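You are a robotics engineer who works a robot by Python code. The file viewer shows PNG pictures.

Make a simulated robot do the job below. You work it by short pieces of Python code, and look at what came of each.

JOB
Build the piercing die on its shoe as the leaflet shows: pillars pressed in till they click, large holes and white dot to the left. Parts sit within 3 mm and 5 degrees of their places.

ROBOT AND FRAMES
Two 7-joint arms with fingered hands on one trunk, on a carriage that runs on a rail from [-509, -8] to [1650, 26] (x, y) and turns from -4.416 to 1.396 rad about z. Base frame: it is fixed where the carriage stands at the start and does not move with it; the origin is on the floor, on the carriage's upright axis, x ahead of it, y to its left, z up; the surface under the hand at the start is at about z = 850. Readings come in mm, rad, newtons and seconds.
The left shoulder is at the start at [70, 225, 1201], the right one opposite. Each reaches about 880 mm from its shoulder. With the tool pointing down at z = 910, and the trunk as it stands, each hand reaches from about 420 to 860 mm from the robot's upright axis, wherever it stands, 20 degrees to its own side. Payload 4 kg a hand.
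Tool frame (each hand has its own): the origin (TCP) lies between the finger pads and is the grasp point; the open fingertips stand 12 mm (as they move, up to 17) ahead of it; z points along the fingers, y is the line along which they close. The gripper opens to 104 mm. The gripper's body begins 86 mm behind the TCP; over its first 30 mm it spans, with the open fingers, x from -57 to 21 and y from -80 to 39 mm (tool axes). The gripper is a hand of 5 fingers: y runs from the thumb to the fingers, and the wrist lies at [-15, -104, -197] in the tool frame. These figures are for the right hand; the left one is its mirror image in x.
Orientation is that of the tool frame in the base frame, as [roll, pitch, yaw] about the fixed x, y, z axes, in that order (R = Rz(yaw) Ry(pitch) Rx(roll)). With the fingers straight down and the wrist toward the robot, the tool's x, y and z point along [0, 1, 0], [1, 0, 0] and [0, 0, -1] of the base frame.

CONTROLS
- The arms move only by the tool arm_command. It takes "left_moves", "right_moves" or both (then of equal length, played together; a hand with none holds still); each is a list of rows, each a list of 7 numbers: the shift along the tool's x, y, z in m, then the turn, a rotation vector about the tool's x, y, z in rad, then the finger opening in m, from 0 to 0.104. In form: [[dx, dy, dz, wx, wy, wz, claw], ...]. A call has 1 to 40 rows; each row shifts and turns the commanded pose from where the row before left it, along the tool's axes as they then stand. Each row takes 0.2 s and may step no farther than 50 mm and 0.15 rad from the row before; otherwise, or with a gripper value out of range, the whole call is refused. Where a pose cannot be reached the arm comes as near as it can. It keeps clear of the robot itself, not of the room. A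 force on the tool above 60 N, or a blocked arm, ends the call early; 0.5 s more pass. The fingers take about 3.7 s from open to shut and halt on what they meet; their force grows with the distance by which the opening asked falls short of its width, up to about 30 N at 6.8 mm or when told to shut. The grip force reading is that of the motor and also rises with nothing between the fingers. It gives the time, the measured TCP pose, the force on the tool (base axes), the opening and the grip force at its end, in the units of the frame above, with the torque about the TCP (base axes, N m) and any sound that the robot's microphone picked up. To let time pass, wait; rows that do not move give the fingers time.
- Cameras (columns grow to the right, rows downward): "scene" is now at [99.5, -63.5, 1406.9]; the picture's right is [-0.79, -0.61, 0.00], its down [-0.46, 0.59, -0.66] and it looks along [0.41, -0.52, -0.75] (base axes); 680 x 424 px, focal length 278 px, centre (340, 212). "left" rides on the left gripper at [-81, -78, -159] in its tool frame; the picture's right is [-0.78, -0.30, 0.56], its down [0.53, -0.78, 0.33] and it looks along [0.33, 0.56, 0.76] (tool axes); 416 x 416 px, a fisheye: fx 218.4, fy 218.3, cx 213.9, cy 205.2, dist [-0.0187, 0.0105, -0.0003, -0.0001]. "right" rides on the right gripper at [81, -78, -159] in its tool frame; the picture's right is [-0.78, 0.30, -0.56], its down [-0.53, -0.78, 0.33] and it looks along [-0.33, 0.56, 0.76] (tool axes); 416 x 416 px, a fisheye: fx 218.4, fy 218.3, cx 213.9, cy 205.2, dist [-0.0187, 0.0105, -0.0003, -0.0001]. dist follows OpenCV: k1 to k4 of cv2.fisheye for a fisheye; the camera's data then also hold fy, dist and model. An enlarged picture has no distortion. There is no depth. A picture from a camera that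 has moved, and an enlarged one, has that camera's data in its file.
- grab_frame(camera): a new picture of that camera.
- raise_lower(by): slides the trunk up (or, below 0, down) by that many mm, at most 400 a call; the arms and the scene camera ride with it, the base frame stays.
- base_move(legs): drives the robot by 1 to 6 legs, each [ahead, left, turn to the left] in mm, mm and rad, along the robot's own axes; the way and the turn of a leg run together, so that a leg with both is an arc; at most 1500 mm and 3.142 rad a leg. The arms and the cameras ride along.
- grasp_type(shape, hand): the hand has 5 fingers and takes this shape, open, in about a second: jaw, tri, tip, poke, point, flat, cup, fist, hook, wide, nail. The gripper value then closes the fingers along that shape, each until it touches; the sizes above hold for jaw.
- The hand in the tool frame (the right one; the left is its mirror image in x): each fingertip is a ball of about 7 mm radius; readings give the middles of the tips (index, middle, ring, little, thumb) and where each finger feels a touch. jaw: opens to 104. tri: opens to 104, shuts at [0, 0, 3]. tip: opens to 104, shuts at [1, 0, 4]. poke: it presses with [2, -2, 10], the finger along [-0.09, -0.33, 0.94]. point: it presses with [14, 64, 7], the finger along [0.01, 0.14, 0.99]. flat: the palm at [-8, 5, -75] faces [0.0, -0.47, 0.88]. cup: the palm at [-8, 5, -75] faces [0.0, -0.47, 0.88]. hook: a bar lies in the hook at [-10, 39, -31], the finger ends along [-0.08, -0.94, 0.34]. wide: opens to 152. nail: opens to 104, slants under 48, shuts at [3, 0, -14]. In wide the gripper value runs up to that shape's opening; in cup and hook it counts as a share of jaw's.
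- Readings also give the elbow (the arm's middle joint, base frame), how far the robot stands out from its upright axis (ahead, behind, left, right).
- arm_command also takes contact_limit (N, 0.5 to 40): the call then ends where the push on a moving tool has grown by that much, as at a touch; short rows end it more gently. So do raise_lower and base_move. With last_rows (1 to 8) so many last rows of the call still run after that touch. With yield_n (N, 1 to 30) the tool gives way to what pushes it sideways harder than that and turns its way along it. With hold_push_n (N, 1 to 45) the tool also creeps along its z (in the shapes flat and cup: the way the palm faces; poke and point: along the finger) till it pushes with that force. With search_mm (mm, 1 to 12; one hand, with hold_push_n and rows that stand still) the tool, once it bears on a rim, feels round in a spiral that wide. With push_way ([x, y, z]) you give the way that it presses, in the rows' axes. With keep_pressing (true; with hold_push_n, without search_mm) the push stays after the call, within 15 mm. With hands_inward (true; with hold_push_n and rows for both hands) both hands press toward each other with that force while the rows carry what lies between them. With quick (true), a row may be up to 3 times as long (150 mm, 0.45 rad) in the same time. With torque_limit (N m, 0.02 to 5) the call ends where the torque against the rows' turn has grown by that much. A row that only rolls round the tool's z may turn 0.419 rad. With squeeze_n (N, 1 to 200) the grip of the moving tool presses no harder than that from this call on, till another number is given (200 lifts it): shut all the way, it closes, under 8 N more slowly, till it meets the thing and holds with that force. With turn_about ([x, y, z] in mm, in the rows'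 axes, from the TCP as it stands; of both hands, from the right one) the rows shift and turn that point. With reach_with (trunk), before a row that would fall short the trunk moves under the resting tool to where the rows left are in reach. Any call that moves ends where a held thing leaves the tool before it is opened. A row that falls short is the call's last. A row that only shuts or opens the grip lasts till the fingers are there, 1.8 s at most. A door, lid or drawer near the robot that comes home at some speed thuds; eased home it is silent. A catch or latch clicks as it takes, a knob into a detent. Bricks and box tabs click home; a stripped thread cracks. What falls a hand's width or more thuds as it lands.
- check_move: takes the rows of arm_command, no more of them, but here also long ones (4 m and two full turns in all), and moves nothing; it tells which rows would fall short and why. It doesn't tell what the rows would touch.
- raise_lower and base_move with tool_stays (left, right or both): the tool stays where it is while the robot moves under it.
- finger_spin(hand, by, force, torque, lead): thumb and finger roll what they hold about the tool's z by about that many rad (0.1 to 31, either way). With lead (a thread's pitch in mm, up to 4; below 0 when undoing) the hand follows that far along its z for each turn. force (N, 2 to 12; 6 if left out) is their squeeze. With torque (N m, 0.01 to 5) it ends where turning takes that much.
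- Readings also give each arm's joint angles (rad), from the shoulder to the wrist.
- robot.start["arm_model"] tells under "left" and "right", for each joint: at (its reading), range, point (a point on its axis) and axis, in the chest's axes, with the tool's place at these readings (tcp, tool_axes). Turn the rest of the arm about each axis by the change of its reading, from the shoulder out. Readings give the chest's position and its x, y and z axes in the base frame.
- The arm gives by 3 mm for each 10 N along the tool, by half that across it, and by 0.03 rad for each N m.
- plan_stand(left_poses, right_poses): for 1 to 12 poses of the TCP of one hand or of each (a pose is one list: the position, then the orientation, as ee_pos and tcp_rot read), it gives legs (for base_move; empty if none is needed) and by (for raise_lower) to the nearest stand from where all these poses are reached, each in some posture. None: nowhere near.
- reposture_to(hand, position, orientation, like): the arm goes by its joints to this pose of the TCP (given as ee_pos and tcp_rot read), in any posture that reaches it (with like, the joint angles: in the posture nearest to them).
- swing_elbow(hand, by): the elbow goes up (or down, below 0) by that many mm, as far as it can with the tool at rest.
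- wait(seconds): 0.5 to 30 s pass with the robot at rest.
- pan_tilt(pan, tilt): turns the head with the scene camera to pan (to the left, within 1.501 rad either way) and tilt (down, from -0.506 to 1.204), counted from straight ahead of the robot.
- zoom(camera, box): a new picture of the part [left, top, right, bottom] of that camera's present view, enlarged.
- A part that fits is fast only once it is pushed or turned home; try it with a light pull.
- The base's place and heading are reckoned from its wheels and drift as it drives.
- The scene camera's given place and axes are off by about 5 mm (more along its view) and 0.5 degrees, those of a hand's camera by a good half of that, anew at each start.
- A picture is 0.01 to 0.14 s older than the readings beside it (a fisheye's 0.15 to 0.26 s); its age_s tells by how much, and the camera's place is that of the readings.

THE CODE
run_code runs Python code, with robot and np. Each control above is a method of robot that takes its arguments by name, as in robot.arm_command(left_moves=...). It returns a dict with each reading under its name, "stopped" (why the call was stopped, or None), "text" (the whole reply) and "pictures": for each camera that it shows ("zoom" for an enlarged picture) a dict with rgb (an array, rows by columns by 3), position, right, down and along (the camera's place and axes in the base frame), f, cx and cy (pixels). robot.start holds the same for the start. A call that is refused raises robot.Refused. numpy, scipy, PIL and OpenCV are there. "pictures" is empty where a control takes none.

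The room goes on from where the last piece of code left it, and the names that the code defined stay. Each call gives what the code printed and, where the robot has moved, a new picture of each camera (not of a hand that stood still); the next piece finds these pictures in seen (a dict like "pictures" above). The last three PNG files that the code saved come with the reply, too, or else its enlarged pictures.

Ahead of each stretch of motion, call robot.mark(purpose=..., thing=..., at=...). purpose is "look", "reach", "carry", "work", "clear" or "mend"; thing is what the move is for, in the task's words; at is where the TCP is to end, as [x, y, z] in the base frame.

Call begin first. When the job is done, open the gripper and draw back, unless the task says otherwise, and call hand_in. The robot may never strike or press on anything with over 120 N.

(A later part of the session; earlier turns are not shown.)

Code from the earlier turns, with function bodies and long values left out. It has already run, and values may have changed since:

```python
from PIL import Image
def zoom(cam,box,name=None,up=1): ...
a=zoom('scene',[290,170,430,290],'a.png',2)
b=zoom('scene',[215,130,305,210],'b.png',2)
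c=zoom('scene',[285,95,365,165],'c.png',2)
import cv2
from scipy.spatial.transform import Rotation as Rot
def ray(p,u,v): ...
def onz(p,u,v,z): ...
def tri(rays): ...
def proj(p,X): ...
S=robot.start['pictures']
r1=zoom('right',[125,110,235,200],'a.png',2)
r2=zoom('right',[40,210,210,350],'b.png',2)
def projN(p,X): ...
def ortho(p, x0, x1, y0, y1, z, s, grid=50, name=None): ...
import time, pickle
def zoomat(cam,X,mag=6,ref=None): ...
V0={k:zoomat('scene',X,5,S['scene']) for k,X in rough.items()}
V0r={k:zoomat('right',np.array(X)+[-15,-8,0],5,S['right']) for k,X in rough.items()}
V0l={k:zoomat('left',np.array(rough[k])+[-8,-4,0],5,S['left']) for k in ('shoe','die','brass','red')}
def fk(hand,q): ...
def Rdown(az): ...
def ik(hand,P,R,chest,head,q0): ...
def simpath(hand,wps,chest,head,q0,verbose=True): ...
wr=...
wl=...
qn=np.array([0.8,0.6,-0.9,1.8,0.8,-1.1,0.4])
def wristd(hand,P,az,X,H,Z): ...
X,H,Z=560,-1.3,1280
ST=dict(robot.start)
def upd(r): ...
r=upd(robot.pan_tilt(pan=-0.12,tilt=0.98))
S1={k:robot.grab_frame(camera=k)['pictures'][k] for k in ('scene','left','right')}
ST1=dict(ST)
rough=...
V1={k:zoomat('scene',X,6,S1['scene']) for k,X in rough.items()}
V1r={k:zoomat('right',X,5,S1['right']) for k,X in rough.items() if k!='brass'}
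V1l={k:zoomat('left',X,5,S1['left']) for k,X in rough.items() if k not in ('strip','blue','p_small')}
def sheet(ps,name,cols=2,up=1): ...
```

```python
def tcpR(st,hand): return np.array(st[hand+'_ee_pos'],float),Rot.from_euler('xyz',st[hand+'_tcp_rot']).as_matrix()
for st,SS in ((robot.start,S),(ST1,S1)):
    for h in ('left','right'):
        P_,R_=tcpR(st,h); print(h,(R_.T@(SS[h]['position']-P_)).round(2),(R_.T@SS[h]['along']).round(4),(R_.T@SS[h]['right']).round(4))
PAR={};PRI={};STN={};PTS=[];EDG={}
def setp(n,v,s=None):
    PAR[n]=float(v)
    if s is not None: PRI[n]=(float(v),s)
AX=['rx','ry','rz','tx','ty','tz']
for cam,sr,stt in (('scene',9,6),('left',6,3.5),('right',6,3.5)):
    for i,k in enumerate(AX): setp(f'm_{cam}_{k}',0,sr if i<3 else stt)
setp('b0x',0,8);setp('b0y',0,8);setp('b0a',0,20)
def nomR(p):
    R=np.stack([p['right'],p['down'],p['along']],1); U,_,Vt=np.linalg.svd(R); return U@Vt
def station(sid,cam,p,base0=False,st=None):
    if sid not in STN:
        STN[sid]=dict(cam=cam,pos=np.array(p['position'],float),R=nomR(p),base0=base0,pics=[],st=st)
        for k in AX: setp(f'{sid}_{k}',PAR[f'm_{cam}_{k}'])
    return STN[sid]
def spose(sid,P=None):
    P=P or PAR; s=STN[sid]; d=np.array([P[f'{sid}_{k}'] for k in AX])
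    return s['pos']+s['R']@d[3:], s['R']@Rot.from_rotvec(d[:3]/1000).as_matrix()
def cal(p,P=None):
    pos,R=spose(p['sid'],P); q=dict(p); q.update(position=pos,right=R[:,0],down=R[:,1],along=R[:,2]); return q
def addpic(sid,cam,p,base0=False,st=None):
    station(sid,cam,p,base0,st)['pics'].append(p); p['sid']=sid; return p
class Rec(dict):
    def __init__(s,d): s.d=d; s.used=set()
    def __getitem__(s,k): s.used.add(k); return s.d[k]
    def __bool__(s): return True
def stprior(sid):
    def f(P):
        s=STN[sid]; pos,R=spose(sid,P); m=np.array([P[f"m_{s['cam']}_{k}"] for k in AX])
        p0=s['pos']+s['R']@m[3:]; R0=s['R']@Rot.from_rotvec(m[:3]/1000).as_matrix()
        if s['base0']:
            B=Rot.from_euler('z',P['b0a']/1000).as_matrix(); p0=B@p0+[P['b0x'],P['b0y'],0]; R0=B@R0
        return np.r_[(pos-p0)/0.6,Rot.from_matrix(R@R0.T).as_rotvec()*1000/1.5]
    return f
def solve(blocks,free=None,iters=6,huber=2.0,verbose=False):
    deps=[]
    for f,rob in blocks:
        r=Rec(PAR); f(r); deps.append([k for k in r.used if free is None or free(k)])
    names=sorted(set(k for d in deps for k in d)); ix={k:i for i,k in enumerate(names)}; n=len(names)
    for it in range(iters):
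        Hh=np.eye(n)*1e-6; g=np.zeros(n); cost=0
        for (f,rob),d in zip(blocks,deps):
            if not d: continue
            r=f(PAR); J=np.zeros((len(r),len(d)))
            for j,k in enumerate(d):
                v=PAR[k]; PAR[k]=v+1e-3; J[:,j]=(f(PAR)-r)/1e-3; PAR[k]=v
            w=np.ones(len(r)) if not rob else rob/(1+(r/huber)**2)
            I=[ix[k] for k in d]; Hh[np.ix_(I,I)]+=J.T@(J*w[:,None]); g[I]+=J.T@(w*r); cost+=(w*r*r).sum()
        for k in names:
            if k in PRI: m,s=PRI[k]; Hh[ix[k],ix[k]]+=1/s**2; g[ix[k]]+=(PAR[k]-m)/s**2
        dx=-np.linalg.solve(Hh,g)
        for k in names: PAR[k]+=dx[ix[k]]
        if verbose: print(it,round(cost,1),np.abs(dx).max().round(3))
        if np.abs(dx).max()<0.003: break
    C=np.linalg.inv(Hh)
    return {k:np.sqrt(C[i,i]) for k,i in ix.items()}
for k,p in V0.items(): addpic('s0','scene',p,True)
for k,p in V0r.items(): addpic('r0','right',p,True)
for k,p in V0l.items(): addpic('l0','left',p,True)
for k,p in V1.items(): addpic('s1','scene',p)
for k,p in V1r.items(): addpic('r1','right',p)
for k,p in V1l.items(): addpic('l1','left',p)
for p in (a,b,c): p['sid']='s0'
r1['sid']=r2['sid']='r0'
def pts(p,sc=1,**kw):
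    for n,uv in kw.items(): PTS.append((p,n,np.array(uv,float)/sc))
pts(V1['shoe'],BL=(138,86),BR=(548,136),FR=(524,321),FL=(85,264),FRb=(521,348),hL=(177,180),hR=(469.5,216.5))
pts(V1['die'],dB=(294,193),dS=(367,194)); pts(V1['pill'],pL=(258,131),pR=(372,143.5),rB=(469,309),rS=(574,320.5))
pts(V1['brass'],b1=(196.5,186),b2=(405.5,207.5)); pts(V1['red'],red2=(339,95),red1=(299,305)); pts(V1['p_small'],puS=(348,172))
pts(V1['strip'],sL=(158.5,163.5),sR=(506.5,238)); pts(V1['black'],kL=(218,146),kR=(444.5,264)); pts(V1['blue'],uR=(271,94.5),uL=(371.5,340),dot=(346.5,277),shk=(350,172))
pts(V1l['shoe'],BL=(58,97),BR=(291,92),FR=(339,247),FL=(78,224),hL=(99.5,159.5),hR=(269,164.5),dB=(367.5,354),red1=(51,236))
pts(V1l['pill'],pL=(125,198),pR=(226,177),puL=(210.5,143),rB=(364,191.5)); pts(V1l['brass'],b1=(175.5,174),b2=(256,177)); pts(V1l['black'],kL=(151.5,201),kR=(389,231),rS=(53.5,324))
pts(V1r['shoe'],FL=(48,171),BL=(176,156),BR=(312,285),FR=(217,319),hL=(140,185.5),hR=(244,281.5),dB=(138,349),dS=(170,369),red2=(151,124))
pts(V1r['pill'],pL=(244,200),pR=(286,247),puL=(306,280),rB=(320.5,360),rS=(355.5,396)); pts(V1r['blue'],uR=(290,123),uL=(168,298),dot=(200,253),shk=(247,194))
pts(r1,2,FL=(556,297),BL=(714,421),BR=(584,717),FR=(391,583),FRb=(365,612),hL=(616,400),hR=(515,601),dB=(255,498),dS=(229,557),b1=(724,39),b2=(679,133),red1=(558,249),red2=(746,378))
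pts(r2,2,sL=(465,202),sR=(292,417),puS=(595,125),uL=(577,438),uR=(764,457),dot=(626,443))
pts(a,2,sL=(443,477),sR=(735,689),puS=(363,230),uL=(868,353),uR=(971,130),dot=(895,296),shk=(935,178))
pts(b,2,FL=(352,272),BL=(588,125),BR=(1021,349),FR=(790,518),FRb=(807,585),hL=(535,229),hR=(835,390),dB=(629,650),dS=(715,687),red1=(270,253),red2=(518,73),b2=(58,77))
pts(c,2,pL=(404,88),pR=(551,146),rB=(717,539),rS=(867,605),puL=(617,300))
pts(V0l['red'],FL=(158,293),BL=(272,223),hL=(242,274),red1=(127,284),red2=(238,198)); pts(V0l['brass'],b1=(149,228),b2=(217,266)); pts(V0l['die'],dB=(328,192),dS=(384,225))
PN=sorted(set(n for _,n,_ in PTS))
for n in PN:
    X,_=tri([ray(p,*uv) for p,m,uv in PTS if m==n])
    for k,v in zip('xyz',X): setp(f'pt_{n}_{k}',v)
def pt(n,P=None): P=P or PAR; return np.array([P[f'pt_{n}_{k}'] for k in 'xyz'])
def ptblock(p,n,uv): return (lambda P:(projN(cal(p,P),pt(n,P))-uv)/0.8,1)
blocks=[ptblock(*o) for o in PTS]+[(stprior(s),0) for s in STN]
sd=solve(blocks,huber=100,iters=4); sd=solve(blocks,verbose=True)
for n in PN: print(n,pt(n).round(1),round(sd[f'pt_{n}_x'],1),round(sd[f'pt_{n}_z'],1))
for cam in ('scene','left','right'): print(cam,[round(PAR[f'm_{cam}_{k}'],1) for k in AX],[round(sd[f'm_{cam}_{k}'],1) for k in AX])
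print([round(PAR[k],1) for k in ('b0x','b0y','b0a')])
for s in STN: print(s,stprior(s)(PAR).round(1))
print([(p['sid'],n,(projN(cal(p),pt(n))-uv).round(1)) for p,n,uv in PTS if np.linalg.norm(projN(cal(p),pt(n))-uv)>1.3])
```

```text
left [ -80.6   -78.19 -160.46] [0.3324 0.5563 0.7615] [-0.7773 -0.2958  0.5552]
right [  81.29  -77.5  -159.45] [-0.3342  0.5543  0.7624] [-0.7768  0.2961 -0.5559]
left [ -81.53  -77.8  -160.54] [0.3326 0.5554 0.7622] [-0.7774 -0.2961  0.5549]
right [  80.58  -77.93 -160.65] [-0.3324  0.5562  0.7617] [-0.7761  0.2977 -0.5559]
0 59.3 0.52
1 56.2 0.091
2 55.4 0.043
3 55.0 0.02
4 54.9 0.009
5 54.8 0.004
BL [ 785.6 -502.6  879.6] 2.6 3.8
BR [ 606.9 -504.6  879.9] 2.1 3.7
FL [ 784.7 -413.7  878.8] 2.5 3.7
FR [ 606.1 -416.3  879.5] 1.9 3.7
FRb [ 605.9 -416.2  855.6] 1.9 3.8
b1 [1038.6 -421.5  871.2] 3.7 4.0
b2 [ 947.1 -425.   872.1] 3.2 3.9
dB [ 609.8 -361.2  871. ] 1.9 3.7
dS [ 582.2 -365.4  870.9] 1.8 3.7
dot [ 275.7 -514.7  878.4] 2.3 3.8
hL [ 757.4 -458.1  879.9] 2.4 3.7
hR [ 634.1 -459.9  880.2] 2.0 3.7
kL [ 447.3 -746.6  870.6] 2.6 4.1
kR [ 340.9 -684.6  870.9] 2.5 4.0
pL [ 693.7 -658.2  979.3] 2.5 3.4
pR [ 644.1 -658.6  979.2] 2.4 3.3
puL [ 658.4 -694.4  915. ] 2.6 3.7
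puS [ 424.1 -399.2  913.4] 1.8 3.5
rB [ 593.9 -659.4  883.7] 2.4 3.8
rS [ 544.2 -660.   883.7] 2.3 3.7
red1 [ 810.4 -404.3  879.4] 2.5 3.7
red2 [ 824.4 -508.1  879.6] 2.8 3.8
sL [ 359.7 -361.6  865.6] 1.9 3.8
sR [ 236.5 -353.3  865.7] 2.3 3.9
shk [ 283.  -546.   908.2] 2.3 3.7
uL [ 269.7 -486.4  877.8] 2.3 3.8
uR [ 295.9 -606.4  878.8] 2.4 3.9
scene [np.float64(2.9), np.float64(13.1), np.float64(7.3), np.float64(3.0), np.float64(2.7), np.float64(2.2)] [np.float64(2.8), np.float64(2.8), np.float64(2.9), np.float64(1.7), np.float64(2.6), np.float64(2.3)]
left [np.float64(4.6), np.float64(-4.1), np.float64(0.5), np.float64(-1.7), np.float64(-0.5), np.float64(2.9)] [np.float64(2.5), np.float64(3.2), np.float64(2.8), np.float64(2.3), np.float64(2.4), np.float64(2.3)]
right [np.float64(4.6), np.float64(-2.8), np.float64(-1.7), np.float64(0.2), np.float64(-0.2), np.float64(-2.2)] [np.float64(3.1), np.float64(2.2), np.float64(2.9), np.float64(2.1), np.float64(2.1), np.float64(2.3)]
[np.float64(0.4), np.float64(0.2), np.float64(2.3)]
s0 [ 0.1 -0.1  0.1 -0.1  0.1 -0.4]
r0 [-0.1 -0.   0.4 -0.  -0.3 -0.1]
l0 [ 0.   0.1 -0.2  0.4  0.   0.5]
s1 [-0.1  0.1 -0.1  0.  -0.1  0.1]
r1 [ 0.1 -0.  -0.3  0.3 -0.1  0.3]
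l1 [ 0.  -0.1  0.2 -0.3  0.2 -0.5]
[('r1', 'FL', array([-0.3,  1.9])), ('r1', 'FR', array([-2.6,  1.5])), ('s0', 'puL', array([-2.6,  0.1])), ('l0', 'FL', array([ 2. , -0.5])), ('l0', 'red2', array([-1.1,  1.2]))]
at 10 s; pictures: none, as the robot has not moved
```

```python
from scipy.ndimage import map_coordinates,gaussian_filter1d
setp('zt',855,5)
DIM={'shoe':dict(L=178.7,W=88.5,H=24,hx=61.7,hd=15.5,pl=62,pw=44),
'die':dict(L=60,W=41,H=15,x1=14,d1=14,x2=-14,d2=10),
'strip':dict(L=162,W=52,H=10,hx=61.7,hd=19,x1=14,d1=13,x2=-14,d2=9),
'black':dict(L=162,W=52,H=15,hx=61.7,hd=19,x1=14,d1=13,x2=-14,d2=9),
'blue':dict(L=166,W=56,H=22,hx=61.7,hd=19,sd=24,sh=30,dx=33,dd=11),
'rack':dict(L=220,W=50,H=28,x1=-25,d1=13,x2=-75,d2=9),
'pil':dict(D=16,H=120,dt=13,ch=4),'brass':dict(D=27,H=16,di=18),'red':dict(D=32,H=24,di=18),
'puS':dict(D=15,H=58,d=7,hh=12),'puL':dict(D=19,H=58,d=11,hh=12)}
for t,d in DIM.items():
    for k,v in d.items(): setp(f'd_{t}_{k}',v,3)
OBJ={}
def obj(name,typ,x,y,dz=0,yaw=0,flat=True,ta=0,tb=0):
    OBJ[name]=typ
    setp(f'o_{name}_x',x,20);setp(f'o_{name}_y',y,20);setp(f'o_{name}_dz',dz,0.02 if flat else 10)
    setp(f'o_{name}_yaw',yaw,10 if 'L' in DIM[typ] else 0.01);setp(f'o_{name}_ta',ta,0.01 if flat else 3);setp(f'o_{name}_tb',tb,0.01 if flat else 3)
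def opose(name,P=None):
    P=P or PAR; g=lambda k:P[f'o_{name}_{k}']
    R=Rot.from_rotvec(np.radians([g('ta'),g('tb'),0])).as_matrix()@Rot.from_euler('z',g('yaw'),degrees=True).as_matrix()
    return np.array([g('x'),g('y'),P['zt']+g('dz')]),R
def curves(name,campos,P=None):
    """list of (tag, points Nx3) in the world; the count of points is fixed"""
    P=P or PAR; t=OBJ[name]; D={k:P[f'd_{t}_{k}'] for k in DIM[t]}; o,R=opose(name,P); c=R.T@(campos-o); out=[]
    def line(tag,A,B,n): s=np.linspace(0.06,0.94,n)[:,None]; out.append((tag,np.array(A,float)*(1-s)+np.array(B,float)*s))
    def circ(tag,x,z,d,n=24): a=np.arange(n)*2*np.pi/n; out.append((tag,np.stack([x+d/2*np.cos(a),d/2*np.sin(a),np.full(n,z)],1)))
    def sil(tag,d,z0,z1,n):
        a0=np.arctan2(c[1],c[0]); da=np.arccos(min(1,d/2/np.hypot(c[0],c[1])))
        for s in (1,-1): a=a0+s*da; line(tag,[d/2*np.cos(a),d/2*np.sin(a),z0],[d/2*np.cos(a),d/2*np.sin(a),z1],n)
    def rect(tag,L,W,z,nl,nw):
        for s in (1,-1): line(tag,[-L/2,s*W/2,z],[L/2,s*W/2,z],nl); line(tag,[s*L/2,-W/2,z],[s*L/2,W/2,z],nw)
    H=D['H']
    if 'L' in D:
        rect('top',D['L'],D['W'],H,24,12); rect('bot',D['L'],D['W'],0,16,8)
        for sx in (1,-1):
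            for sy in (1,-1): line('vert',[sx*D['L']/2,sy*D['W']/2,0],[sx*D['L']/2,sy*D['W']/2,H],4)
        if 'hx' in D: circ('hole',D['hx'],H,D['hd']); circ('hole',-D['hx'],H,D['hd'])
        if 'x1' in D: circ('hole',D['x1'],H,D['d1']); circ('hole',D['x2'],H,D['d2'])
        if 'pl' in D: rect('pocket',D['pl'],D['pw'],H,12,10)
        if 'sd' in D: circ('dot',D['dx'],H,D['dd']); sil('sil',D['sd'],H,H+D['sh']-2,8)
    elif t=='pil': sil('sil',D['D'],D['ch'],H-D['ch'],30); circ('top',0,H,D['dt']); circ('bot',0,0,D['dt'])
    elif 'di' in D: sil('sil',D['D'],1,H-1,8); circ('top',0,H-0.4,D['D'],32); circ('hole',0,H,D['di'],32); circ('bot',0,0.4,D['D'],32)
    else: sil('sil',D['d'],1,H-D['hh'],16); sil('sil',D['D'],H-D['hh']+1,H-1,6); circ('top',0,H-0.5,D['D']); circ('neck',0,H-D['hh'],D['D']); circ('bot',0,0.5,D['d'],16)
    return [(tag,X@R.T+o) for tag,X in out]
def hidden(name,campos,X):
    t=OBJ[name]; D={k:PAR[f'd_{t}_{k}'] for k in DIM[t]}; o,R=opose(name); c=R.T@(campos-o); Y=(X-o)@R
    d=c-Y; d/=np.linalg.norm(d,axis=1)[:,None]; s=np.r_[np.arange(0.5,12,0.5),np.arange(12,220,2.)]
    Q=Y[:,None,:]+d[:,None,:]*s[None,:,None]; x,y,z=Q[...,0],Q[...,1],Q[...,2]; r=np.hypot(x,y); e=0.15; H=D['H']
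    if 'L' in D:
        ins=(abs(x)<D['L']/2-e)&(abs(y)<D['W']/2-e)&(z>e)&(z<H-e)
        if 'hx' in D: ins&=np.hypot(abs(x)-D['hx'],y)>D['hd']/2+e
        if 'sd' in D: ins|=(r<D['sd']/2-e)&(z>H)&(z<H+D['sh'])
    elif 'hh' in D: ins=((r<D['d']/2-e)&(z>e)&(z<H-1))|((r<D['D']/2-e)&(z>H-D['hh']+e)&(z<H-0.6))
    elif t=='pil': ins=(r<D['D']/2-e-np.clip(D['ch']-np.minimum(z,H-z),0,99)*(D['D']-D['dt'])/2/D['ch'])&(z>e)&(z<H-e)
    else: ins=(r<D['D']/2-e)&(z>0.5)&(z<H-0.5)
    return ins.any(1)
def measure(p,name,scene,rng=4,skip=(),mask=None,thr=3.0):
    q=cal(p); cv=curves(name,q['position']); X=np.concatenate([x for _,x in cv]); tags=np.concatenate([[t]*len(x) for t,x in cv])
    T=np.concatenate([np.gradient(projN(q,x),axis=0,edge_order=2) for _,x in cv]); uv=projN(q,X)
    N=np.stack([-T[:,1],T[:,0]],1); N/=np.maximum(np.linalg.norm(N,axis=1),1e-9)[:,None]
    H,W=p['rgb'].shape[:2]; ok=(uv[:,0]>rng+3)&(uv[:,0]<W-rng-3)&(uv[:,1]>rng+3)&(uv[:,1]<H-rng-3)&((X-q['position'])@q['along']>0)&~np.isin(tags,skip)
    if ok.sum()<6: return None
    for o in set(scene)|{name}: ok&=~hidden(o,q['position'],X)
    if mask is not None: ok&=~mask(q,X,uv)
    I=np.where(ok)[0]
    if len(I)<6: return None
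    s=np.arange(-rng-2,rng+2.01,0.25); im=p['rgb'].astype(float); prof=0
    for off in (-1.2,0,1.2):
        Q=uv[I,None,:]+N[I,None,:]*s[None,:,None]+off*np.stack([N[I,1],-N[I,0]],1)[:,None,:]
        prof=prof+np.stack([map_coordinates(im[...,ch],[Q[...,1]-0.5,Q[...,0]-0.5],order=1) for ch in range(3)],-1)/3
    g=np.linalg.norm(gaussian_filter1d(prof,2.8,axis=1,order=1),axis=-1)*4
    sc=g*np.exp(-0.5*(s/(0.8*rng))**2); pk=np.zeros_like(g,bool); pk[:,1:-1]=(g[:,1:-1]>=g[:,2:])&(g[:,1:-1]>g[:,:-2]); pk&=abs(s)<=rng
    j=np.argmax(sc*pk,1); ar=np.arange(len(I)); good=pk[ar,j]&(g[ar,j]>thr); j=np.clip(j,1,len(s)-2)
    den=g[ar,j-1]-2*g[ar,j]+g[ar,j+1]; off=s[j]+0.25*0.5*(g[ar,j-1]-g[ar,j+1])/np.where(abs(den)<1e-9,-1,den)
    I=I[good]
    if len(I)<6: return None
    return dict(p=p,name=name,I=I,N=N[I],uv=uv[I]+N[I]*off[good,None],w=np.where(np.isin(tags[I],['bot']),0.6,1.0))
def eblock(m,sig=0.5):
    def f(P):
        q=cal(m['p'],P); X=np.concatenate([x for _,x in curves(m['name'],q['position'],P)])[m['I']]
        return ((projN(q,X)-m['uv'])*m['N']).sum(1)/sig*m['w']
    return (f,0.25)
def overlay(p,names,up=2,ms=()):
    q=cal(p); im=cv2.resize(p['rgb'],None,fx=up,fy=up,interpolation=cv2.INTER_CUBIC)
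    for n in names:
        X=np.concatenate([x for _,x in curves(n,q['position'])]); h=np.zeros(len(X),bool)
        for o in names: h|=hidden(o,q['position'],X)
        for u in projN(q,X[~h]):
            if np.abs(u).max()<3000: cv2.circle(im,(int((u[0]*up-0.5)*16),int((u[1]*up-0.5)*16)),16,(0,255,255),-1,cv2.LINE_AA,4)
    return im
def mid2(n,t,A,B): A,B=pt(A),pt(B); obj(n,t,*((A+B)/2)[:2],yaw=np.degrees(np.arctan2(*(A-B)[1::-1])))
PAR['zt']=855.7
mid2('shoe','shoe','hL','hR');mid2('die','die','dB','dS');mid2('strip','strip','sL','sR');mid2('black','black','kL','kR');mid2('blue','blue','uL','uR')
obj('rack','rack',618.9,-659,yaw=0.75)
for n,t in (('b1','brass'),('b2','brass'),('red1','red'),('red2','red'),('puS','puS'),('puL','puL')): obj(n,t,*pt(n)[:2])
for n in ('pL','pR'):
    obj(n,'pil',*pt(n)[:2],dz=3.5,flat=False)
PRI['d_pil_H']=(120,0.01)
SC0=list(OBJ)
def measure_all(sids,names,scene,rng):
    out=[]
    for sid in sids:
        for n in names:
            best=[m for m in (measure(p,n,scene,rng) for p in STN[sid]['pics']) if m]
            best.sort(key=lambda m:-len(m['I'])*m['p']['f']**0.5); out+=best[:1]
    return out
t=time.time()
for rng in (6,3,2):
    M0=measure_all(list(STN),SC0,SC0,rng)
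    sd=solve([eblock(m,0.5 if rng<5 else 1.0) for m in M0]+[(stprior(s),0) for s in STN],iters=3,verbose=True)
print(time.time()-t,len(M0))
def report(names):
    for n in names:
        o,R=opose(n); print(n,o.round(1),'yaw %.2f tilt %.2f %.2f'%tuple(PAR[f'o_{n}_{k}'] for k in ('yaw','ta','tb')))
report(SC0)
for t in DIM: print(t,{k:round(float(PAR[f'd_{t}_{k}']),2) for k in DIM[t]})
for s in STN: print(s,stprior(s)(PAR).round(1))
sheet([overlay(V1[k],SC0,1) for k in ('shoe','die','pill','brass','red','p_small')],'a.png')
sheet([overlay(V1[k],SC0,1) for k in ('strip','black','blue','rack')],'b.png')
```

```text
0 2141.6 2.816
1 970.9 0.651
2 914.1 0.555
0 1187.5 1.228
1 1042.7 0.312
2 1012.4 0.109
0 796.2 0.295
1 778.4 0.118
2 776.2 0.046
10.170262098312378 75
shoe [ 696.9 -459.3  854. ] yaw 0.74 tilt -0.00 -0.00
die [ 596.8 -363.1  854. ] yaw 8.52 tilt -0.00 -0.00
strip [ 297.9 -357.1  854. ] yaw -3.90 tilt 0.00 -0.00
black [ 393.9 -717.   854. ] yaw -30.04 tilt -0.00 -0.00
blue [ 282.4 -547.1  854. ] yaw 102.19 tilt -0.00 0.00
rack [ 619.6 -660.   854. ] yaw 0.75 tilt -0.00 -0.00
b1 [1040.8 -421.2  854. ] yaw 0.00 tilt -0.00 0.00
b2 [ 949.  -425.1  854. ] yaw -0.00 tilt -0.00 0.00
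red1 [ 811.9 -404.3  854. ] yaw 0.00 tilt -0.00 -0.00
red2 [ 826.3 -508.5  854. ] yaw -0.00 tilt -0.00 -0.00
puS [ 424.2 -399.   854. ] yaw -0.00 tilt 0.00 0.00
puL [ 660.4 -696.2  854. ] yaw 0.00 tilt 0.00 -0.00
pL [ 694.4 -659.1  857.6] yaw -0.00 tilt 0.10 0.09
pR [ 644.5 -659.9  857.6] yaw -0.00 tilt 0.05 0.06
shoe {'L': 179.68, 'W': 89.67, 'H': 24.54, 'hx': 61.95, 'hd': 14.5, 'pl': 61.19, 'pw': 41.42}
die {'L': 59.18, 'W': 39.04, 'H': 15.53, 'x1': 14.06, 'd1': 13.5, 'x2': -13.91, 'd2': 9.47}
strip {'L': 160.03, 'W': 50.15, 'H': 9.92, 'hx': 61.95, 'hd': 18.62, 'x1': 13.98, 'd1': 12.62, 'x2': -13.99, 'd2': 8.6}
black {'L': 159.82, 'W': 50.07, 'H': 13.66, 'hx': 61.89, 'hd': 18.45, 'x1': 14.02, 'd1': 12.4, 'x2': -13.92, 'd2': 8.39}
blue {'L': 164.31, 'W': 55.33, 'H': 21.67, 'hx': 61.87, 'hd': 19.23, 'sd': 24.85, 'sh': 30.0, 'dx': 32.61, 'dd': 11.11}
rack {'L': 219.76, 'W': 50.01, 'H': 27.77, 'x1': -24.96, 'd1': 12.83, 'x2': -74.91, 'd2': 8.79}
pil {'D': 17.84, 'H': 120.0, 'dt': 14.04, 'ch': 4.01}
brass {'D': 29.61, 'H': 17.54, 'di': 18.89}
red {'D': 31.73, 'H': 24.52, 'di': 18.92}
puS {'D': 14.14, 'H': 59.24, 'd': 7.8, 'hh': 14.56}
puL {'D': 18.85, 'H': 57.74, 'd': 11.13, 'hh': 12.1}
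s0 [-0.1 -0.2 -0.5 -0.2 -0.1 -0.5]
r0 [-0.1 -0.2  0.5 -0.  -0.9  0.2]
l0 [ 0.1  0.5  0.1  0.2 -0.6 -0.1]
s1 [ 0.1  0.1  0.5  0.1 -0.   0.2]
r1 [ 0.2  0.1 -0.5  0.7  0.1 -0. ]
l1 [-0.4 -0.2 -0.1  0.3  0.1  0.1]
at 10 s; pictures: a.png, b.png
```

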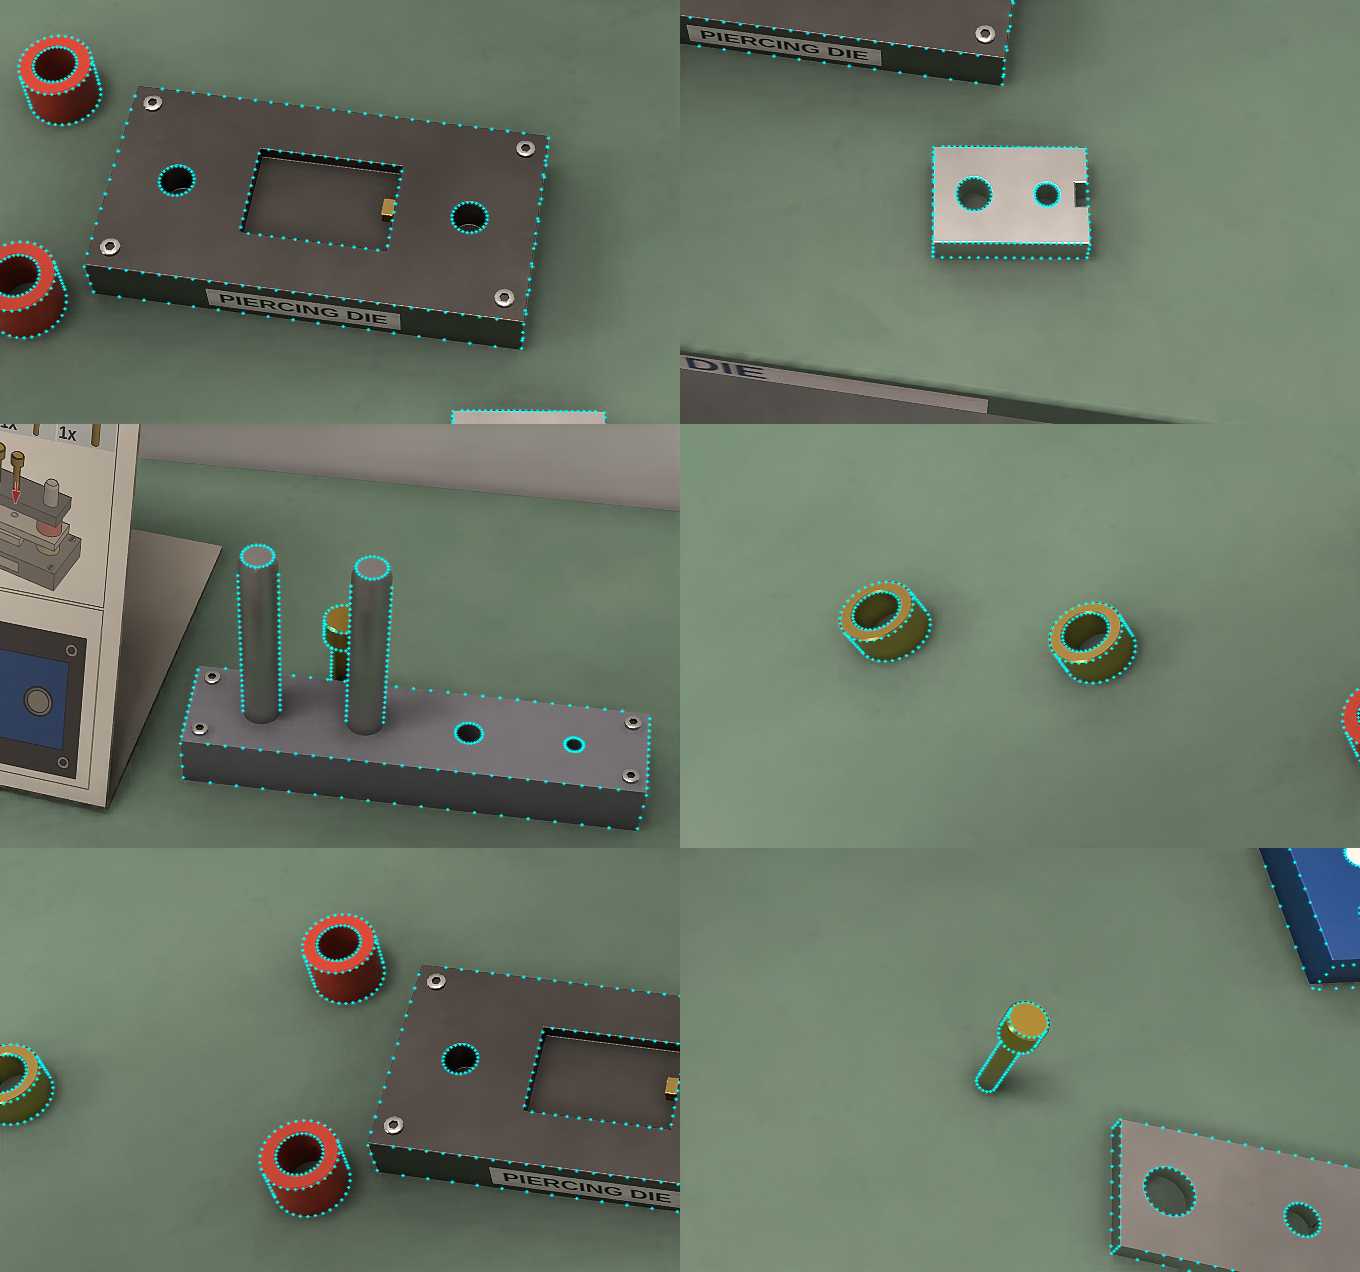

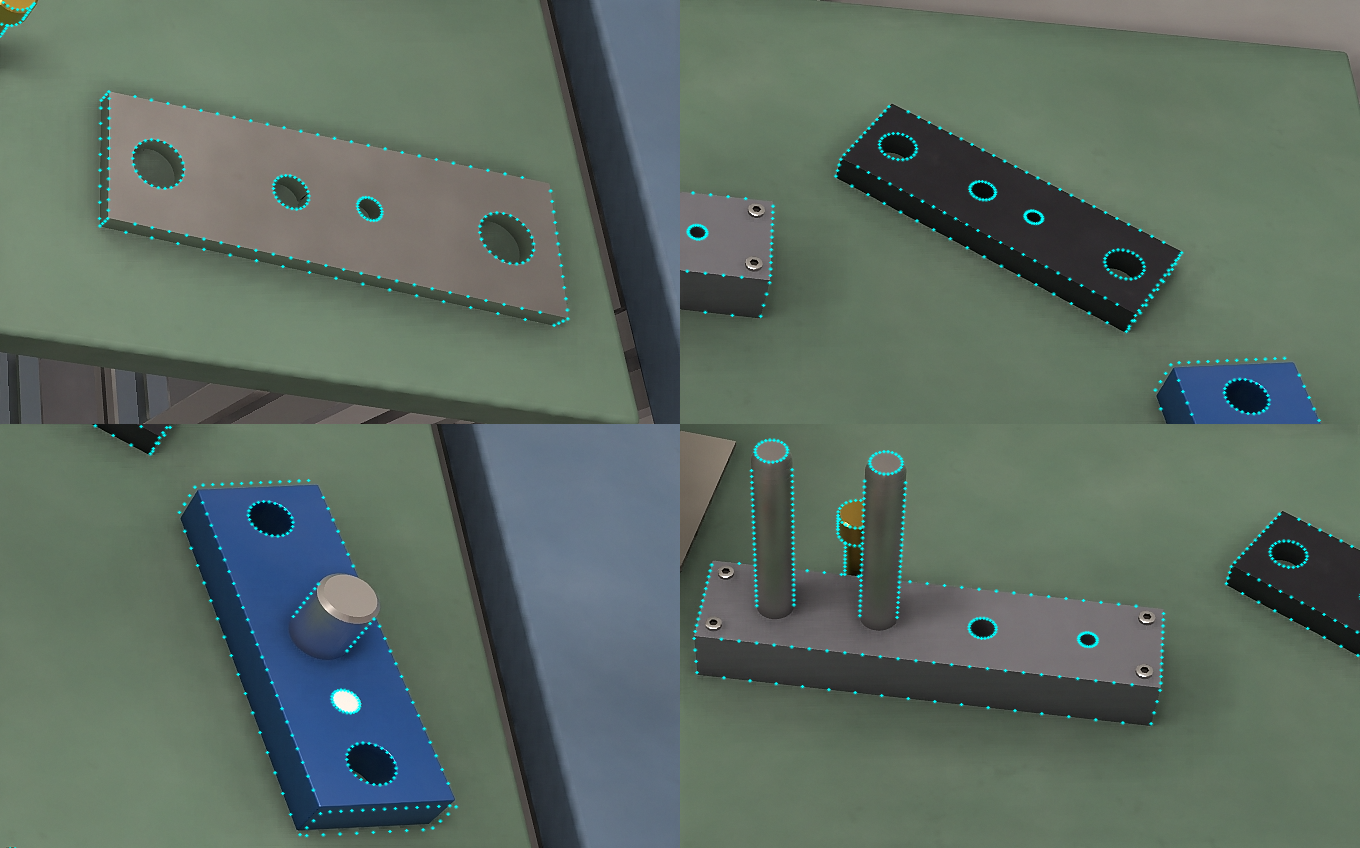

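```python
setp('d_blue_L',160,3);setp('d_blue_W',54,3);setp('d_puL_hh',14.5,1);setp('d_puL_H',59.5,1);setp('d_puL_D',18,1);setp('d_puL_d',12,1)
for rng in (4,2):
    M0=measure_all(list(STN),SC0,SC0,rng)
    sd=solve([eblock(m) for m in M0]+[(stprior(s),0) for s in STN],iters=3)
for t in ('blue','puL'): print(t,{k:round(float(PAR[f'd_{t}_{k}']),2) for k in DIM[t]})
robot.mark(purpose='reach',thing='die block',at=[597,-363,866])
r=upd(robot.grasp_type(shape='tri',hand='right')); r=upd(robot.grasp_type(shape='tri',hand='left')); print(r['text'])
from scipy.interpolate import PchipInterpolator
def rows_from(P0,R0,poses,grips):
    rows=[]
    for (P,R),g in zip(poses,grips):
        rows.append([*map(float,R0.T@(P-P0)/1000),*map(float,Rot.from_matrix(R0.T@R).as_rotvec()),float(g)/1000]); P0,R0=P,R
    return rows
def curve(P0,R0,via,R1,n=None,step=40,round_=40,rspan=(0,1)):
    """poses along a polyline with rounded corners, eased at both ends"""
    W=[np.array(P0,float)]+[np.array(v,float) for v in via]; D=[W[0]]
    for i in range(1,len(W)-1):
        a,b=W[i-1]-W[i],W[i+1]-W[i]; la,lb=np.linalg.norm(a),np.linalg.norm(b)
        rr=round_ if np.isscalar(round_) else round_[i-1]
        A=W[i]+a/la*min(rr,la*0.5); B=W[i]+b/lb*min(rr,lb*0.5)
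        D+=[(1-s)**2*A+2*s*(1-s)*W[i]+s*s*B for s in np.linspace(0,1,12)]
    D=np.array(D+[W[-1]]); L=np.r_[0,np.cumsum(np.linalg.norm(np.diff(D,axis=0),axis=1)+1e-9)]
    rv=Rot.from_matrix(R1@R0.T).as_rotvec()
    if n is None: n=max(1,int(np.ceil(1.25*max(L[-1]/step,np.linalg.norm(rv)/0.13/(rspan[1]-rspan[0])))))
    u=np.linspace(0,1,201); v=np.minimum(1,np.minimum(u,1-u)/0.2+0.1); cs=np.r_[0,np.cumsum((v[1:]+v[:-1])/2)]; cs/=cs[-1]
    out=[]
    for s in np.interp(np.arange(1,n+1)/n,u,cs):
        f=np.clip((s-rspan[0])/(rspan[1]-rspan[0]),0,1)
        out.append((np.array([np.interp(s*L[-1],L,D[:,k]) for k in range(3)]),Rot.from_rotvec(rv*f).as_matrix()@R0))
    return out
Pr,Rr=tcpR(ST,'right');Pl,Rl=tcpR(ST,'left')
cr=curve(Pr,Rr,[(530,-470,1090),(599,-363,940)],Rdown(-90+8.5),round_=120); n=len(cr)
cl=curve(Pl,Rl,[(949,-425,950)],Rdown(-135),n=n)
rr=rows_from(Pr,Rr,cr,np.linspace(100,64,n)); rl=rows_from(Pl,Rl,cl,np.linspace(100,52,n))
print(n,robot.check_move(left_moves=rl,right_moves=rr))
ch=np.array(ST['chest position']); hd=-1.281
simpath('right',[(str(i),p,R) for i,(p,R) in enumerate(cr)][1::2],ch,hd,ST['right_joint angles']);
```

```text
blue {'L': 159.42, 'W': 55.39, 'H': 21.66, 'hx': 61.92, 'hd': 19.24, 'sd': 24.87, 'sh': 29.99, 'dx': 32.66, 'dd': 11.12}
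puL {'D': 18.58, 'H': 58.38, 'd': 11.23, 'hh': 12.85}
time_s: 11.5
left_ee_pos: [666.4, -603.7, 1259.0]
left_tcp_rot: [-3.141, -0.001, 0.29]
left_ft_force: [0.7, -0.2, 0.1]
left_wrist_torque: [-0.01, 0.01, 0.0]
left_grip_width: 102.0
left_gripper_force: 0.0
left_shape: tri
left_fingertips: [[-8.9, 58.3, 2.9], [9.0, 58.9, 3.7], [25.1, -7.4, -50.1], [36.6, -7.8, -56.1], [0.2, -59.7, 1.2]]
left_joint angles: [1.524, -0.098, -0.897, 1.257, 0.632, -1.881, 0.942]
left_elbow: [852.7, -333.5, 1274.9]
right_ee_pos: [241.4, -462.7, 1236.1]
right_tcp_rot: [3.142, 0.001, 0.29]
right_ft_force: [-0.4, -0.2, -0.1]
right_wrist_torque: [0.0, -0.02, -0.03]
right_grip_width: 102.4
right_gripper_force: 0.1
right_shape: tri
right_fingertips: [[7.9, 57.3, 2.8], [-8.9, 59.1, 3.6], [-25.1, -6.9, -55.0], [-36.0, -8.0, -62.1], [0.5, -60.2, 2.4]]
right_joint angles: [-0.065, 1.239, 0.932, 2.189, 1.473, -1.871, 0.358]
right_elbow: [60.0, -221.3, 1181.2]
trunk travel left (down, up): [-774.0, 166.0]
robot x, y, heading: [569.3, 4.9, -1.278]
stands out: [691.0, 472.0, 1288.0, 1283.0]
chest position: [567.6, 9.8, 1278.4]
chest axes: [[0.2856, -0.9584, 0.0], [0.9584, 0.2856, 0.0], [0.0, 0.0, 1.0]]
head pan, tilt: [-0.12, 0.979]
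16 {'stopped': None, 'text': 'right hand would fall short: row 13, 14, 15, 16 (row 13: joint 1, 2 at its end (1 is at the shoulder); short by 35.0 mm and 0.017 rad; another posture of the arm reaches the last pose; with reach_with the robot looks for a place from which the rows are in reach)\nleft fingertips at the last pose, as now bent (base frame): [[901.0, -461.0, 947.0], [912.0, -474.0, 946.0], [971.0, -438.0, 1001.0], [980.0, -445.0, 1006.0], [990.0, -384.0, 948.0]]\nright fingertips at the last pose, as now bent (base frame): [[616.0, -420.0, 938.0], [599.0, -423.0, 937.0], [574.0, -360.0, 996.0], [563.0, -361.0, 1003.0], [591.0, -304.0, 939.0]]', 'right hand would fall short': 'row 13, 14, 15, 16 (row 13: joint 1, 2 at its end (1 is at the shoulder); short by 35.0 mm and 0.017 rad; another posture of the arm reaches the last pose; with reach_with the robot looks for a place from which the rows are in reach)', 'left fingertips at the last pose, as now bent (base frame)': [[901.0, -461.0, 947.0], [912.0, -474.0, 946.0], [971.0, -438.0, 1001.0], [980.0, -445.0, 1006.0], [990.0, -384.0, 948.0]], 'right fingertips at the last pose, as now bent (base frame)': [[616.0, -420.0, 938.0], [599.0, -423.0, 937.0], [574.0, -360.0, 996.0], [563.0, -361.0, 1003.0], [591.0, -304.0, 939.0]], 'pictures': {}}
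1          err   0.0 margin 0.25 q [-0.48  1.33  1.18  2.26  1.51 -1.67  0.47] elbow [  45. -195. 1218.]
3          err   0.0 margin 0.13 q [-0.45  1.44  0.96  2.39  1.42 -1.54  0.73] elbow [  46. -216. 1247.]
5          err   0.0 margin 0.05 q [-0.39  1.72  0.65  2.46  1.3  -1.3   1.09] elbow [  62. -254. 1330.]
7          err   0.0 margin 0.04 q [-0.58  2.11  0.63  2.47  1.14 -1.09  1.54] elbow [ 132. -314. 1425.]
9          err   0.0 margin 0.05 q [-0.88  2.37  0.78  2.46  0.97 -1.15  1.89] elbow [ 212. -381. 1429.]
11         err   0.0 margin 0.00 q [-1.15  2.56  0.87  2.46  0.82 -1.31  2.16] elbow [ 284. -432. 1387.]
13         err  53.9 margin 0.00 q [-1.15  2.57  0.75  2.49  0.69 -1.2   2.27] elbow [ 283. -433. 1384.]
15         err  78.8 margin 0.00 q [-1.15  2.57  0.7   2.5   0.65 -1.15  2.31] elbow [ 283. -433. 1383.]
at 11 s; pictures: scene
```

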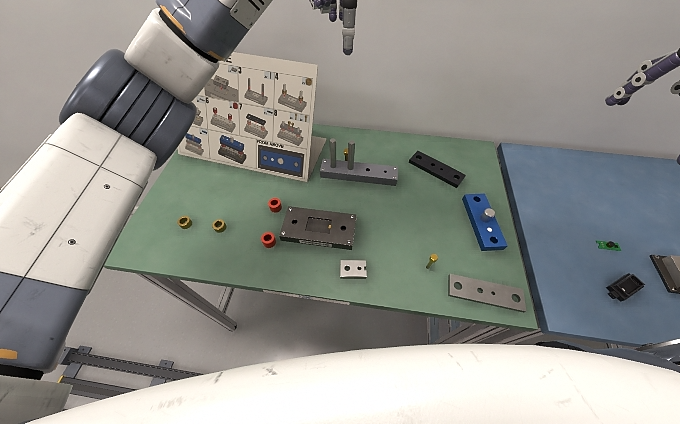

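```python
def brief(r,hands=('left','right')):
    print('t',r.get('time_s'),'stopped:',r['stopped'])
    for h in hands: print(' ',h,r[h+'_ee_pos'],r[h+'_tcp_rot'],'F',r[h+'_ft_force'],'T',r[h+'_wrist_torque'],'w',r[h+'_grip_width'],'g',r[h+'_gripper_force'],'q',r[h+'_joint angles'])
    known=set(robot.start)|{'pictures'}
    for k in r:
        if k not in known: print('  >',k,':',r[k])
ql,e,pts_,m=ik('right',(598,-363,975),Rdown(-81.5),ch,hd,np.array([1.0,0.6,-1.4,2.3,0.3,-1.6,1.6])); print(ql.round(2),e,m,pts_[3].round(0))
robot.mark(purpose='reach',thing='brass spacer',at=[949,-425,950])
r=upd(robot.arm_command(left_moves=rl)); brief(r,['left'])
robot.mark(purpose='reach',thing='die block',at=[597,-363,866])
r=upd(robot.reposture_to(hand='right',position=[598,-363,975],orientation=[float(v) for v in Rot.from_matrix(Rdown(-81.5)).as_euler('xyz')],like=[float(v) for v in ql])); brief(r)
print(r['chest position'],r['right_elbow'])
```

```text
[ 1.51  0.48 -1.98  2.45  0.67 -1.72  2.19] 0.010885066609559351 0.06721636200963443 [ 327. -458. 1252.]
t 15.2 stopped: None
  left [949.1, -424.8, 952.0] [3.14, 0.0, -0.785] F [0.3, -0.7, -1.3] T [0.01, 0.02, 0.02] w 51.6 g 0.1 q [0.855, 1.045, -1.025, 1.756, 1.552, -0.969, -0.565]
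  > left joints allow a turn about the tool's z of : [2.618, -3.142]
t 20.7 stopped: None
  left [948.4, -424.1, 951.1] [3.14, 0.0, -0.785] F [0.6, -0.2, 0.0] T [0.02, 0.03, -0.02] w 51.3 g 0.0 q [0.857, 1.045, -1.025, 1.758, 1.552, -0.97, -0.562]
  right [597.5, -363.1, 974.4] [3.14, 0.002, 0.149] F [0.5, 0.2, 0.0] T [0.01, 0.01, 0.0] w 102.4 g 0.2 q [1.58, 0.443, -2.039, 2.449, 0.696, -1.679, 2.25]
[567.5, 8.8, 1278.1] [338.4, -460.7, 1270.8]
at 21 s; pictures: scene, right, left
```

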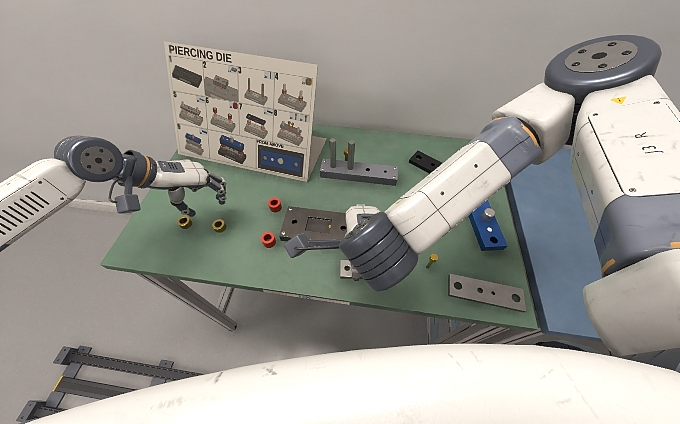

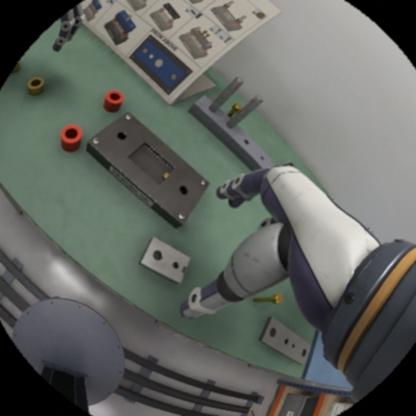

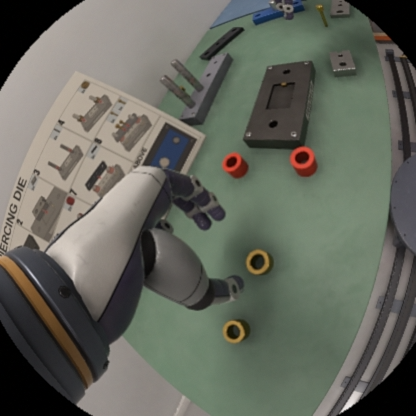

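```python
CT={'left':[],'right':[]}
def logct(h,st,p):
    P_,R_=tcpR(st,h); CT[h].append((R_.T@(p['position']-P_),R_.T@nomR(p)))
for st,SS in ((robot.start,S),(ST1,S1)):
    for h in CT: logct(h,st,SS[h])
def zoomobj(sid,X,pad=1.25,maxmag=6):
    s=STN[sid]; full=s['full']; uv=projN(cal(full),np.atleast_2d(X)); H,W=full['rgb'].shape[:2]
    lo,hi=uv.min(0),uv.max(0); c_=(lo+hi)/2; k=max((hi[0]-lo[0])*pad/W,(hi[1]-lo[1])*pad/H,1/maxmag); w,h=W*k,H*k
    u=min(max(c_[0],w/2),W-w/2); v=min(max(c_[1],h/2),H-h/2)
    q=robot.zoom(camera=s['cam'],box=[float(u-w/2),float(v-h/2),float(u+w/2),float(v+h/2)])['pictures']['zoom']
    return addpic(sid,s['cam'],q)
def snap(sid,cam,names=()):
    p=robot.grab_frame(camera=cam)['pictures'][cam]; s=station(sid,cam,p,st=dict(ST)); p['sid']=sid; s['full']=p
    if cam in CT: logct(cam,ST,p)
    return [zoomobj(sid,np.concatenate([x for _,x in curves(n,p['position'])]) if isinstance(n,str) else np.array(n,float)) for n in names]
def locate(sid,names,scene,rngs=(10,5,2.5)):
    for rng in rngs:
        M=measure_all([sid],names,scene,rng)
        solve([eblock(m,max(0.5,rng/5)) for m in M]+[(stprior(sid),0)],free=lambda k:k.startswith(sid+'_'),iters=5)
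    return M
def rms(M): return {m['p']['sid']+':'+m['name']:(len(m['I']),round(float(np.median(abs(eblock(m,1)[0](PAR)))),2)) for m in M}
pr=snap('r2','right',['shoe','die','red1','red2','pL','pR','puL','b2','puS'])
pl=snap('l2','left',['shoe','die','red1','red2','b1','b2','pL','rack'])
Mr=locate('r2',['shoe','die','red1','red2','pL','pR','puL','b2','puS'],SC0); Ml=locate('l2',['shoe','die','red1','red2','b1','b2','pL','pR','rack'],SC0)
MALL=M0+Mr+Ml
def ba(M,iters=4):
    sids=set(m['p']['sid'] for m in M)
    return solve([eblock(m) for m in M]+[(stprior(s),0) for s in sids],iters=iters)
sd=ba(MALL)
Mr=locate('r2',['shoe','die','red1','red2','pL','pR','puL','b2','puS'],SC0,(4,2.5)); Ml=locate('l2',['shoe','die','red1','red2','b1','b2','pL','pR','rack'],SC0,(4,2.5))
MALL=M0+Mr+Ml; sd=ba(MALL)
print(rms(Mr+Ml)); report(SC0); print('zt',PAR['zt'],sd['zt'])
for s in STN: print(s,stprior(s)(PAR).round(1))
for cam in ('scene','left','right'): print(cam,np.round([PAR[f'm_{cam}_{k}'] for k in AX],1),np.round([sd[f'm_{cam}_{k}'] for k in AX],1))
for t in DIM: print(t,{k:round(float(PAR[f'd_{t}_{k}']),2) for k in DIM[t]})
for h in CT: print(h,[c_[0].round(1) for c_ in CT[h]])
sheet([overlay(p,SC0,1) for p in pr],'a.png',3); sheet([overlay(p,SC0,1) for p in pl],'b.png',3)
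```

```text
{'r2:shoe': (188, 0.19), 'r2:die': (146, 0.3), 'r2:red1': (97, 0.24), 'r2:red2': (97, 0.21), 'r2:pL': (74, 0.11), 'r2:pR': (73, 0.19), 'r2:puL': (51, 0.68), 'r2:b2': (97, 0.23), 'r2:puS': (85, 0.41), 'l2:shoe': (198, 0.17), 'l2:die': (136, 0.58), 'l2:red1': (97, 0.19), 'l2:red2': (97, 0.29), 'l2:b1': (95, 0.35), 'l2:b2': (93, 0.42), 'l2:pL': (76, 0.17), 'l2:pR': (76, 0.19), 'l2:rack': (146, 0.07)}
shoe [ 698.4 -458.8  852.1] yaw 0.84 tilt -0.00 -0.00
die [ 597.8 -362.4  852.1] yaw 8.65 tilt 0.00 0.00
strip [ 297.6 -356.9  852.1] yaw -3.80 tilt 0.00 -0.00
black [ 394.6 -718.1  852.1] yaw -29.93 tilt -0.00 -0.00
blue [ 282.4 -547.8  852.1] yaw 102.27 tilt -0.00 0.00
rack [ 621.1 -660.5  852.1] yaw 0.85 tilt -0.00 -0.00
b1 [1043.6 -419.9  852.1] yaw 0.00 tilt -0.00 -0.00
b2 [ 951.6 -424.   852.1] yaw 0.00 tilt -0.00 0.00
red1 [ 813.8 -403.4  852.1] yaw 0.00 tilt -0.00 0.00
red2 [ 828.5 -508.   852.1] yaw -0.00 tilt -0.00 -0.00
puS [ 424.5 -398.7  852.1] yaw 0.00 tilt 0.00 0.00
puL [ 662.  -696.6  852.1] yaw -0.00 tilt 0.00 0.00
pL [ 696.3 -659.4  856.3] yaw 0.00 tilt 0.04 0.06
pR [ 646.2 -660.2  856.3] yaw -0.00 tilt 0.03 0.03
zt 852.0582453527201 2.140997429108809
s0 [-0.8 -0.8 -0.4 -0.1 -0.  -0.6]
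r0 [ 0.7  0.5 -0.4 -0.2 -0.9 -0.2]
l0 [ 0.2  0.3  0.3  0.2 -0.9 -0.3]
s1 [ 1.1  0.3  0.4  0.1 -0.   0.4]
r1 [ 0.7 -0.4 -0.9  0.3  0.2 -0.4]
l1 [-1.2 -0.3  0.3 -0.3 -0.1  0.1]
r2 [-1.3  1.2  1.4  0.5 -0.5  0.9]
l2 [ 0.6 -0.9 -0.6  0.7 -0.7  0.2]
scene [ 1.   9.8  7.9  4.   2.6 -0.1] [1.1 1.5 1.7 1.  1.5 1.8]
left [ 1.9 -4.7  0.7 -3.6 -1.9  4.3] [1.2 1.1 1.5 1.4 0.9 1.6]
right [ 7.7 -3.8 -2.7  0.5  1.1 -3. ] [1.3 1.  1.5 1.3 1.2 1.7]
shoe {'L': 180.38, 'W': 90.0, 'H': 24.72, 'hx': 62.19, 'hd': 14.47, 'pl': 61.42, 'pw': 41.51}
die {'L': 59.48, 'W': 39.36, 'H': 15.63, 'x1': 14.1, 'd1': 13.61, 'x2': -13.99, 'd2': 9.47}
strip {'L': 160.66, 'W': 50.34, 'H': 10.04, 'hx': 62.2, 'hd': 18.7, 'x1': 14.03, 'd1': 12.67, 'x2': -14.05, 'd2': 8.64}
black {'L': 160.46, 'W': 50.27, 'H': 13.77, 'hx': 62.15, 'hd': 18.53, 'x1': 14.08, 'd1': 12.46, 'x2': -13.98, 'd2': 8.43}
blue {'L': 159.97, 'W': 55.58, 'H': 21.79, 'hx': 62.13, 'hd': 19.31, 'sd': 24.95, 'sh': 29.99, 'dx': 32.77, 'dd': 11.16}
rack {'L': 220.66, 'W': 50.21, 'H': 27.91, 'x1': -25.06, 'd1': 12.85, 'x2': -75.21, 'd2': 8.8}
pil {'D': 17.88, 'H': 120.0, 'dt': 14.09, 'ch': 4.01}
brass {'D': 29.72, 'H': 17.55, 'di': 19.09}
red {'D': 31.94, 'H': 24.62, 'di': 19.04}
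puS {'D': 14.22, 'H': 59.54, 'd': 7.79, 'hh': 13.92}
puL {'D': 19.0, 'H': 58.53, 'd': 11.41, 'hh': 12.45}
left [array([ -80.6,  -78.2, -160.5]), array([ -81.5,  -77.8, -160.5]), array([ -81.4,  -78.9, -159.8])]
right [array([  81.3,  -77.5, -159.5]), array([  80.6,  -77.9, -160.6]), array([  82.7,  -77.3, -158.7])]
at 21 s; pictures: a.png, b.png
```

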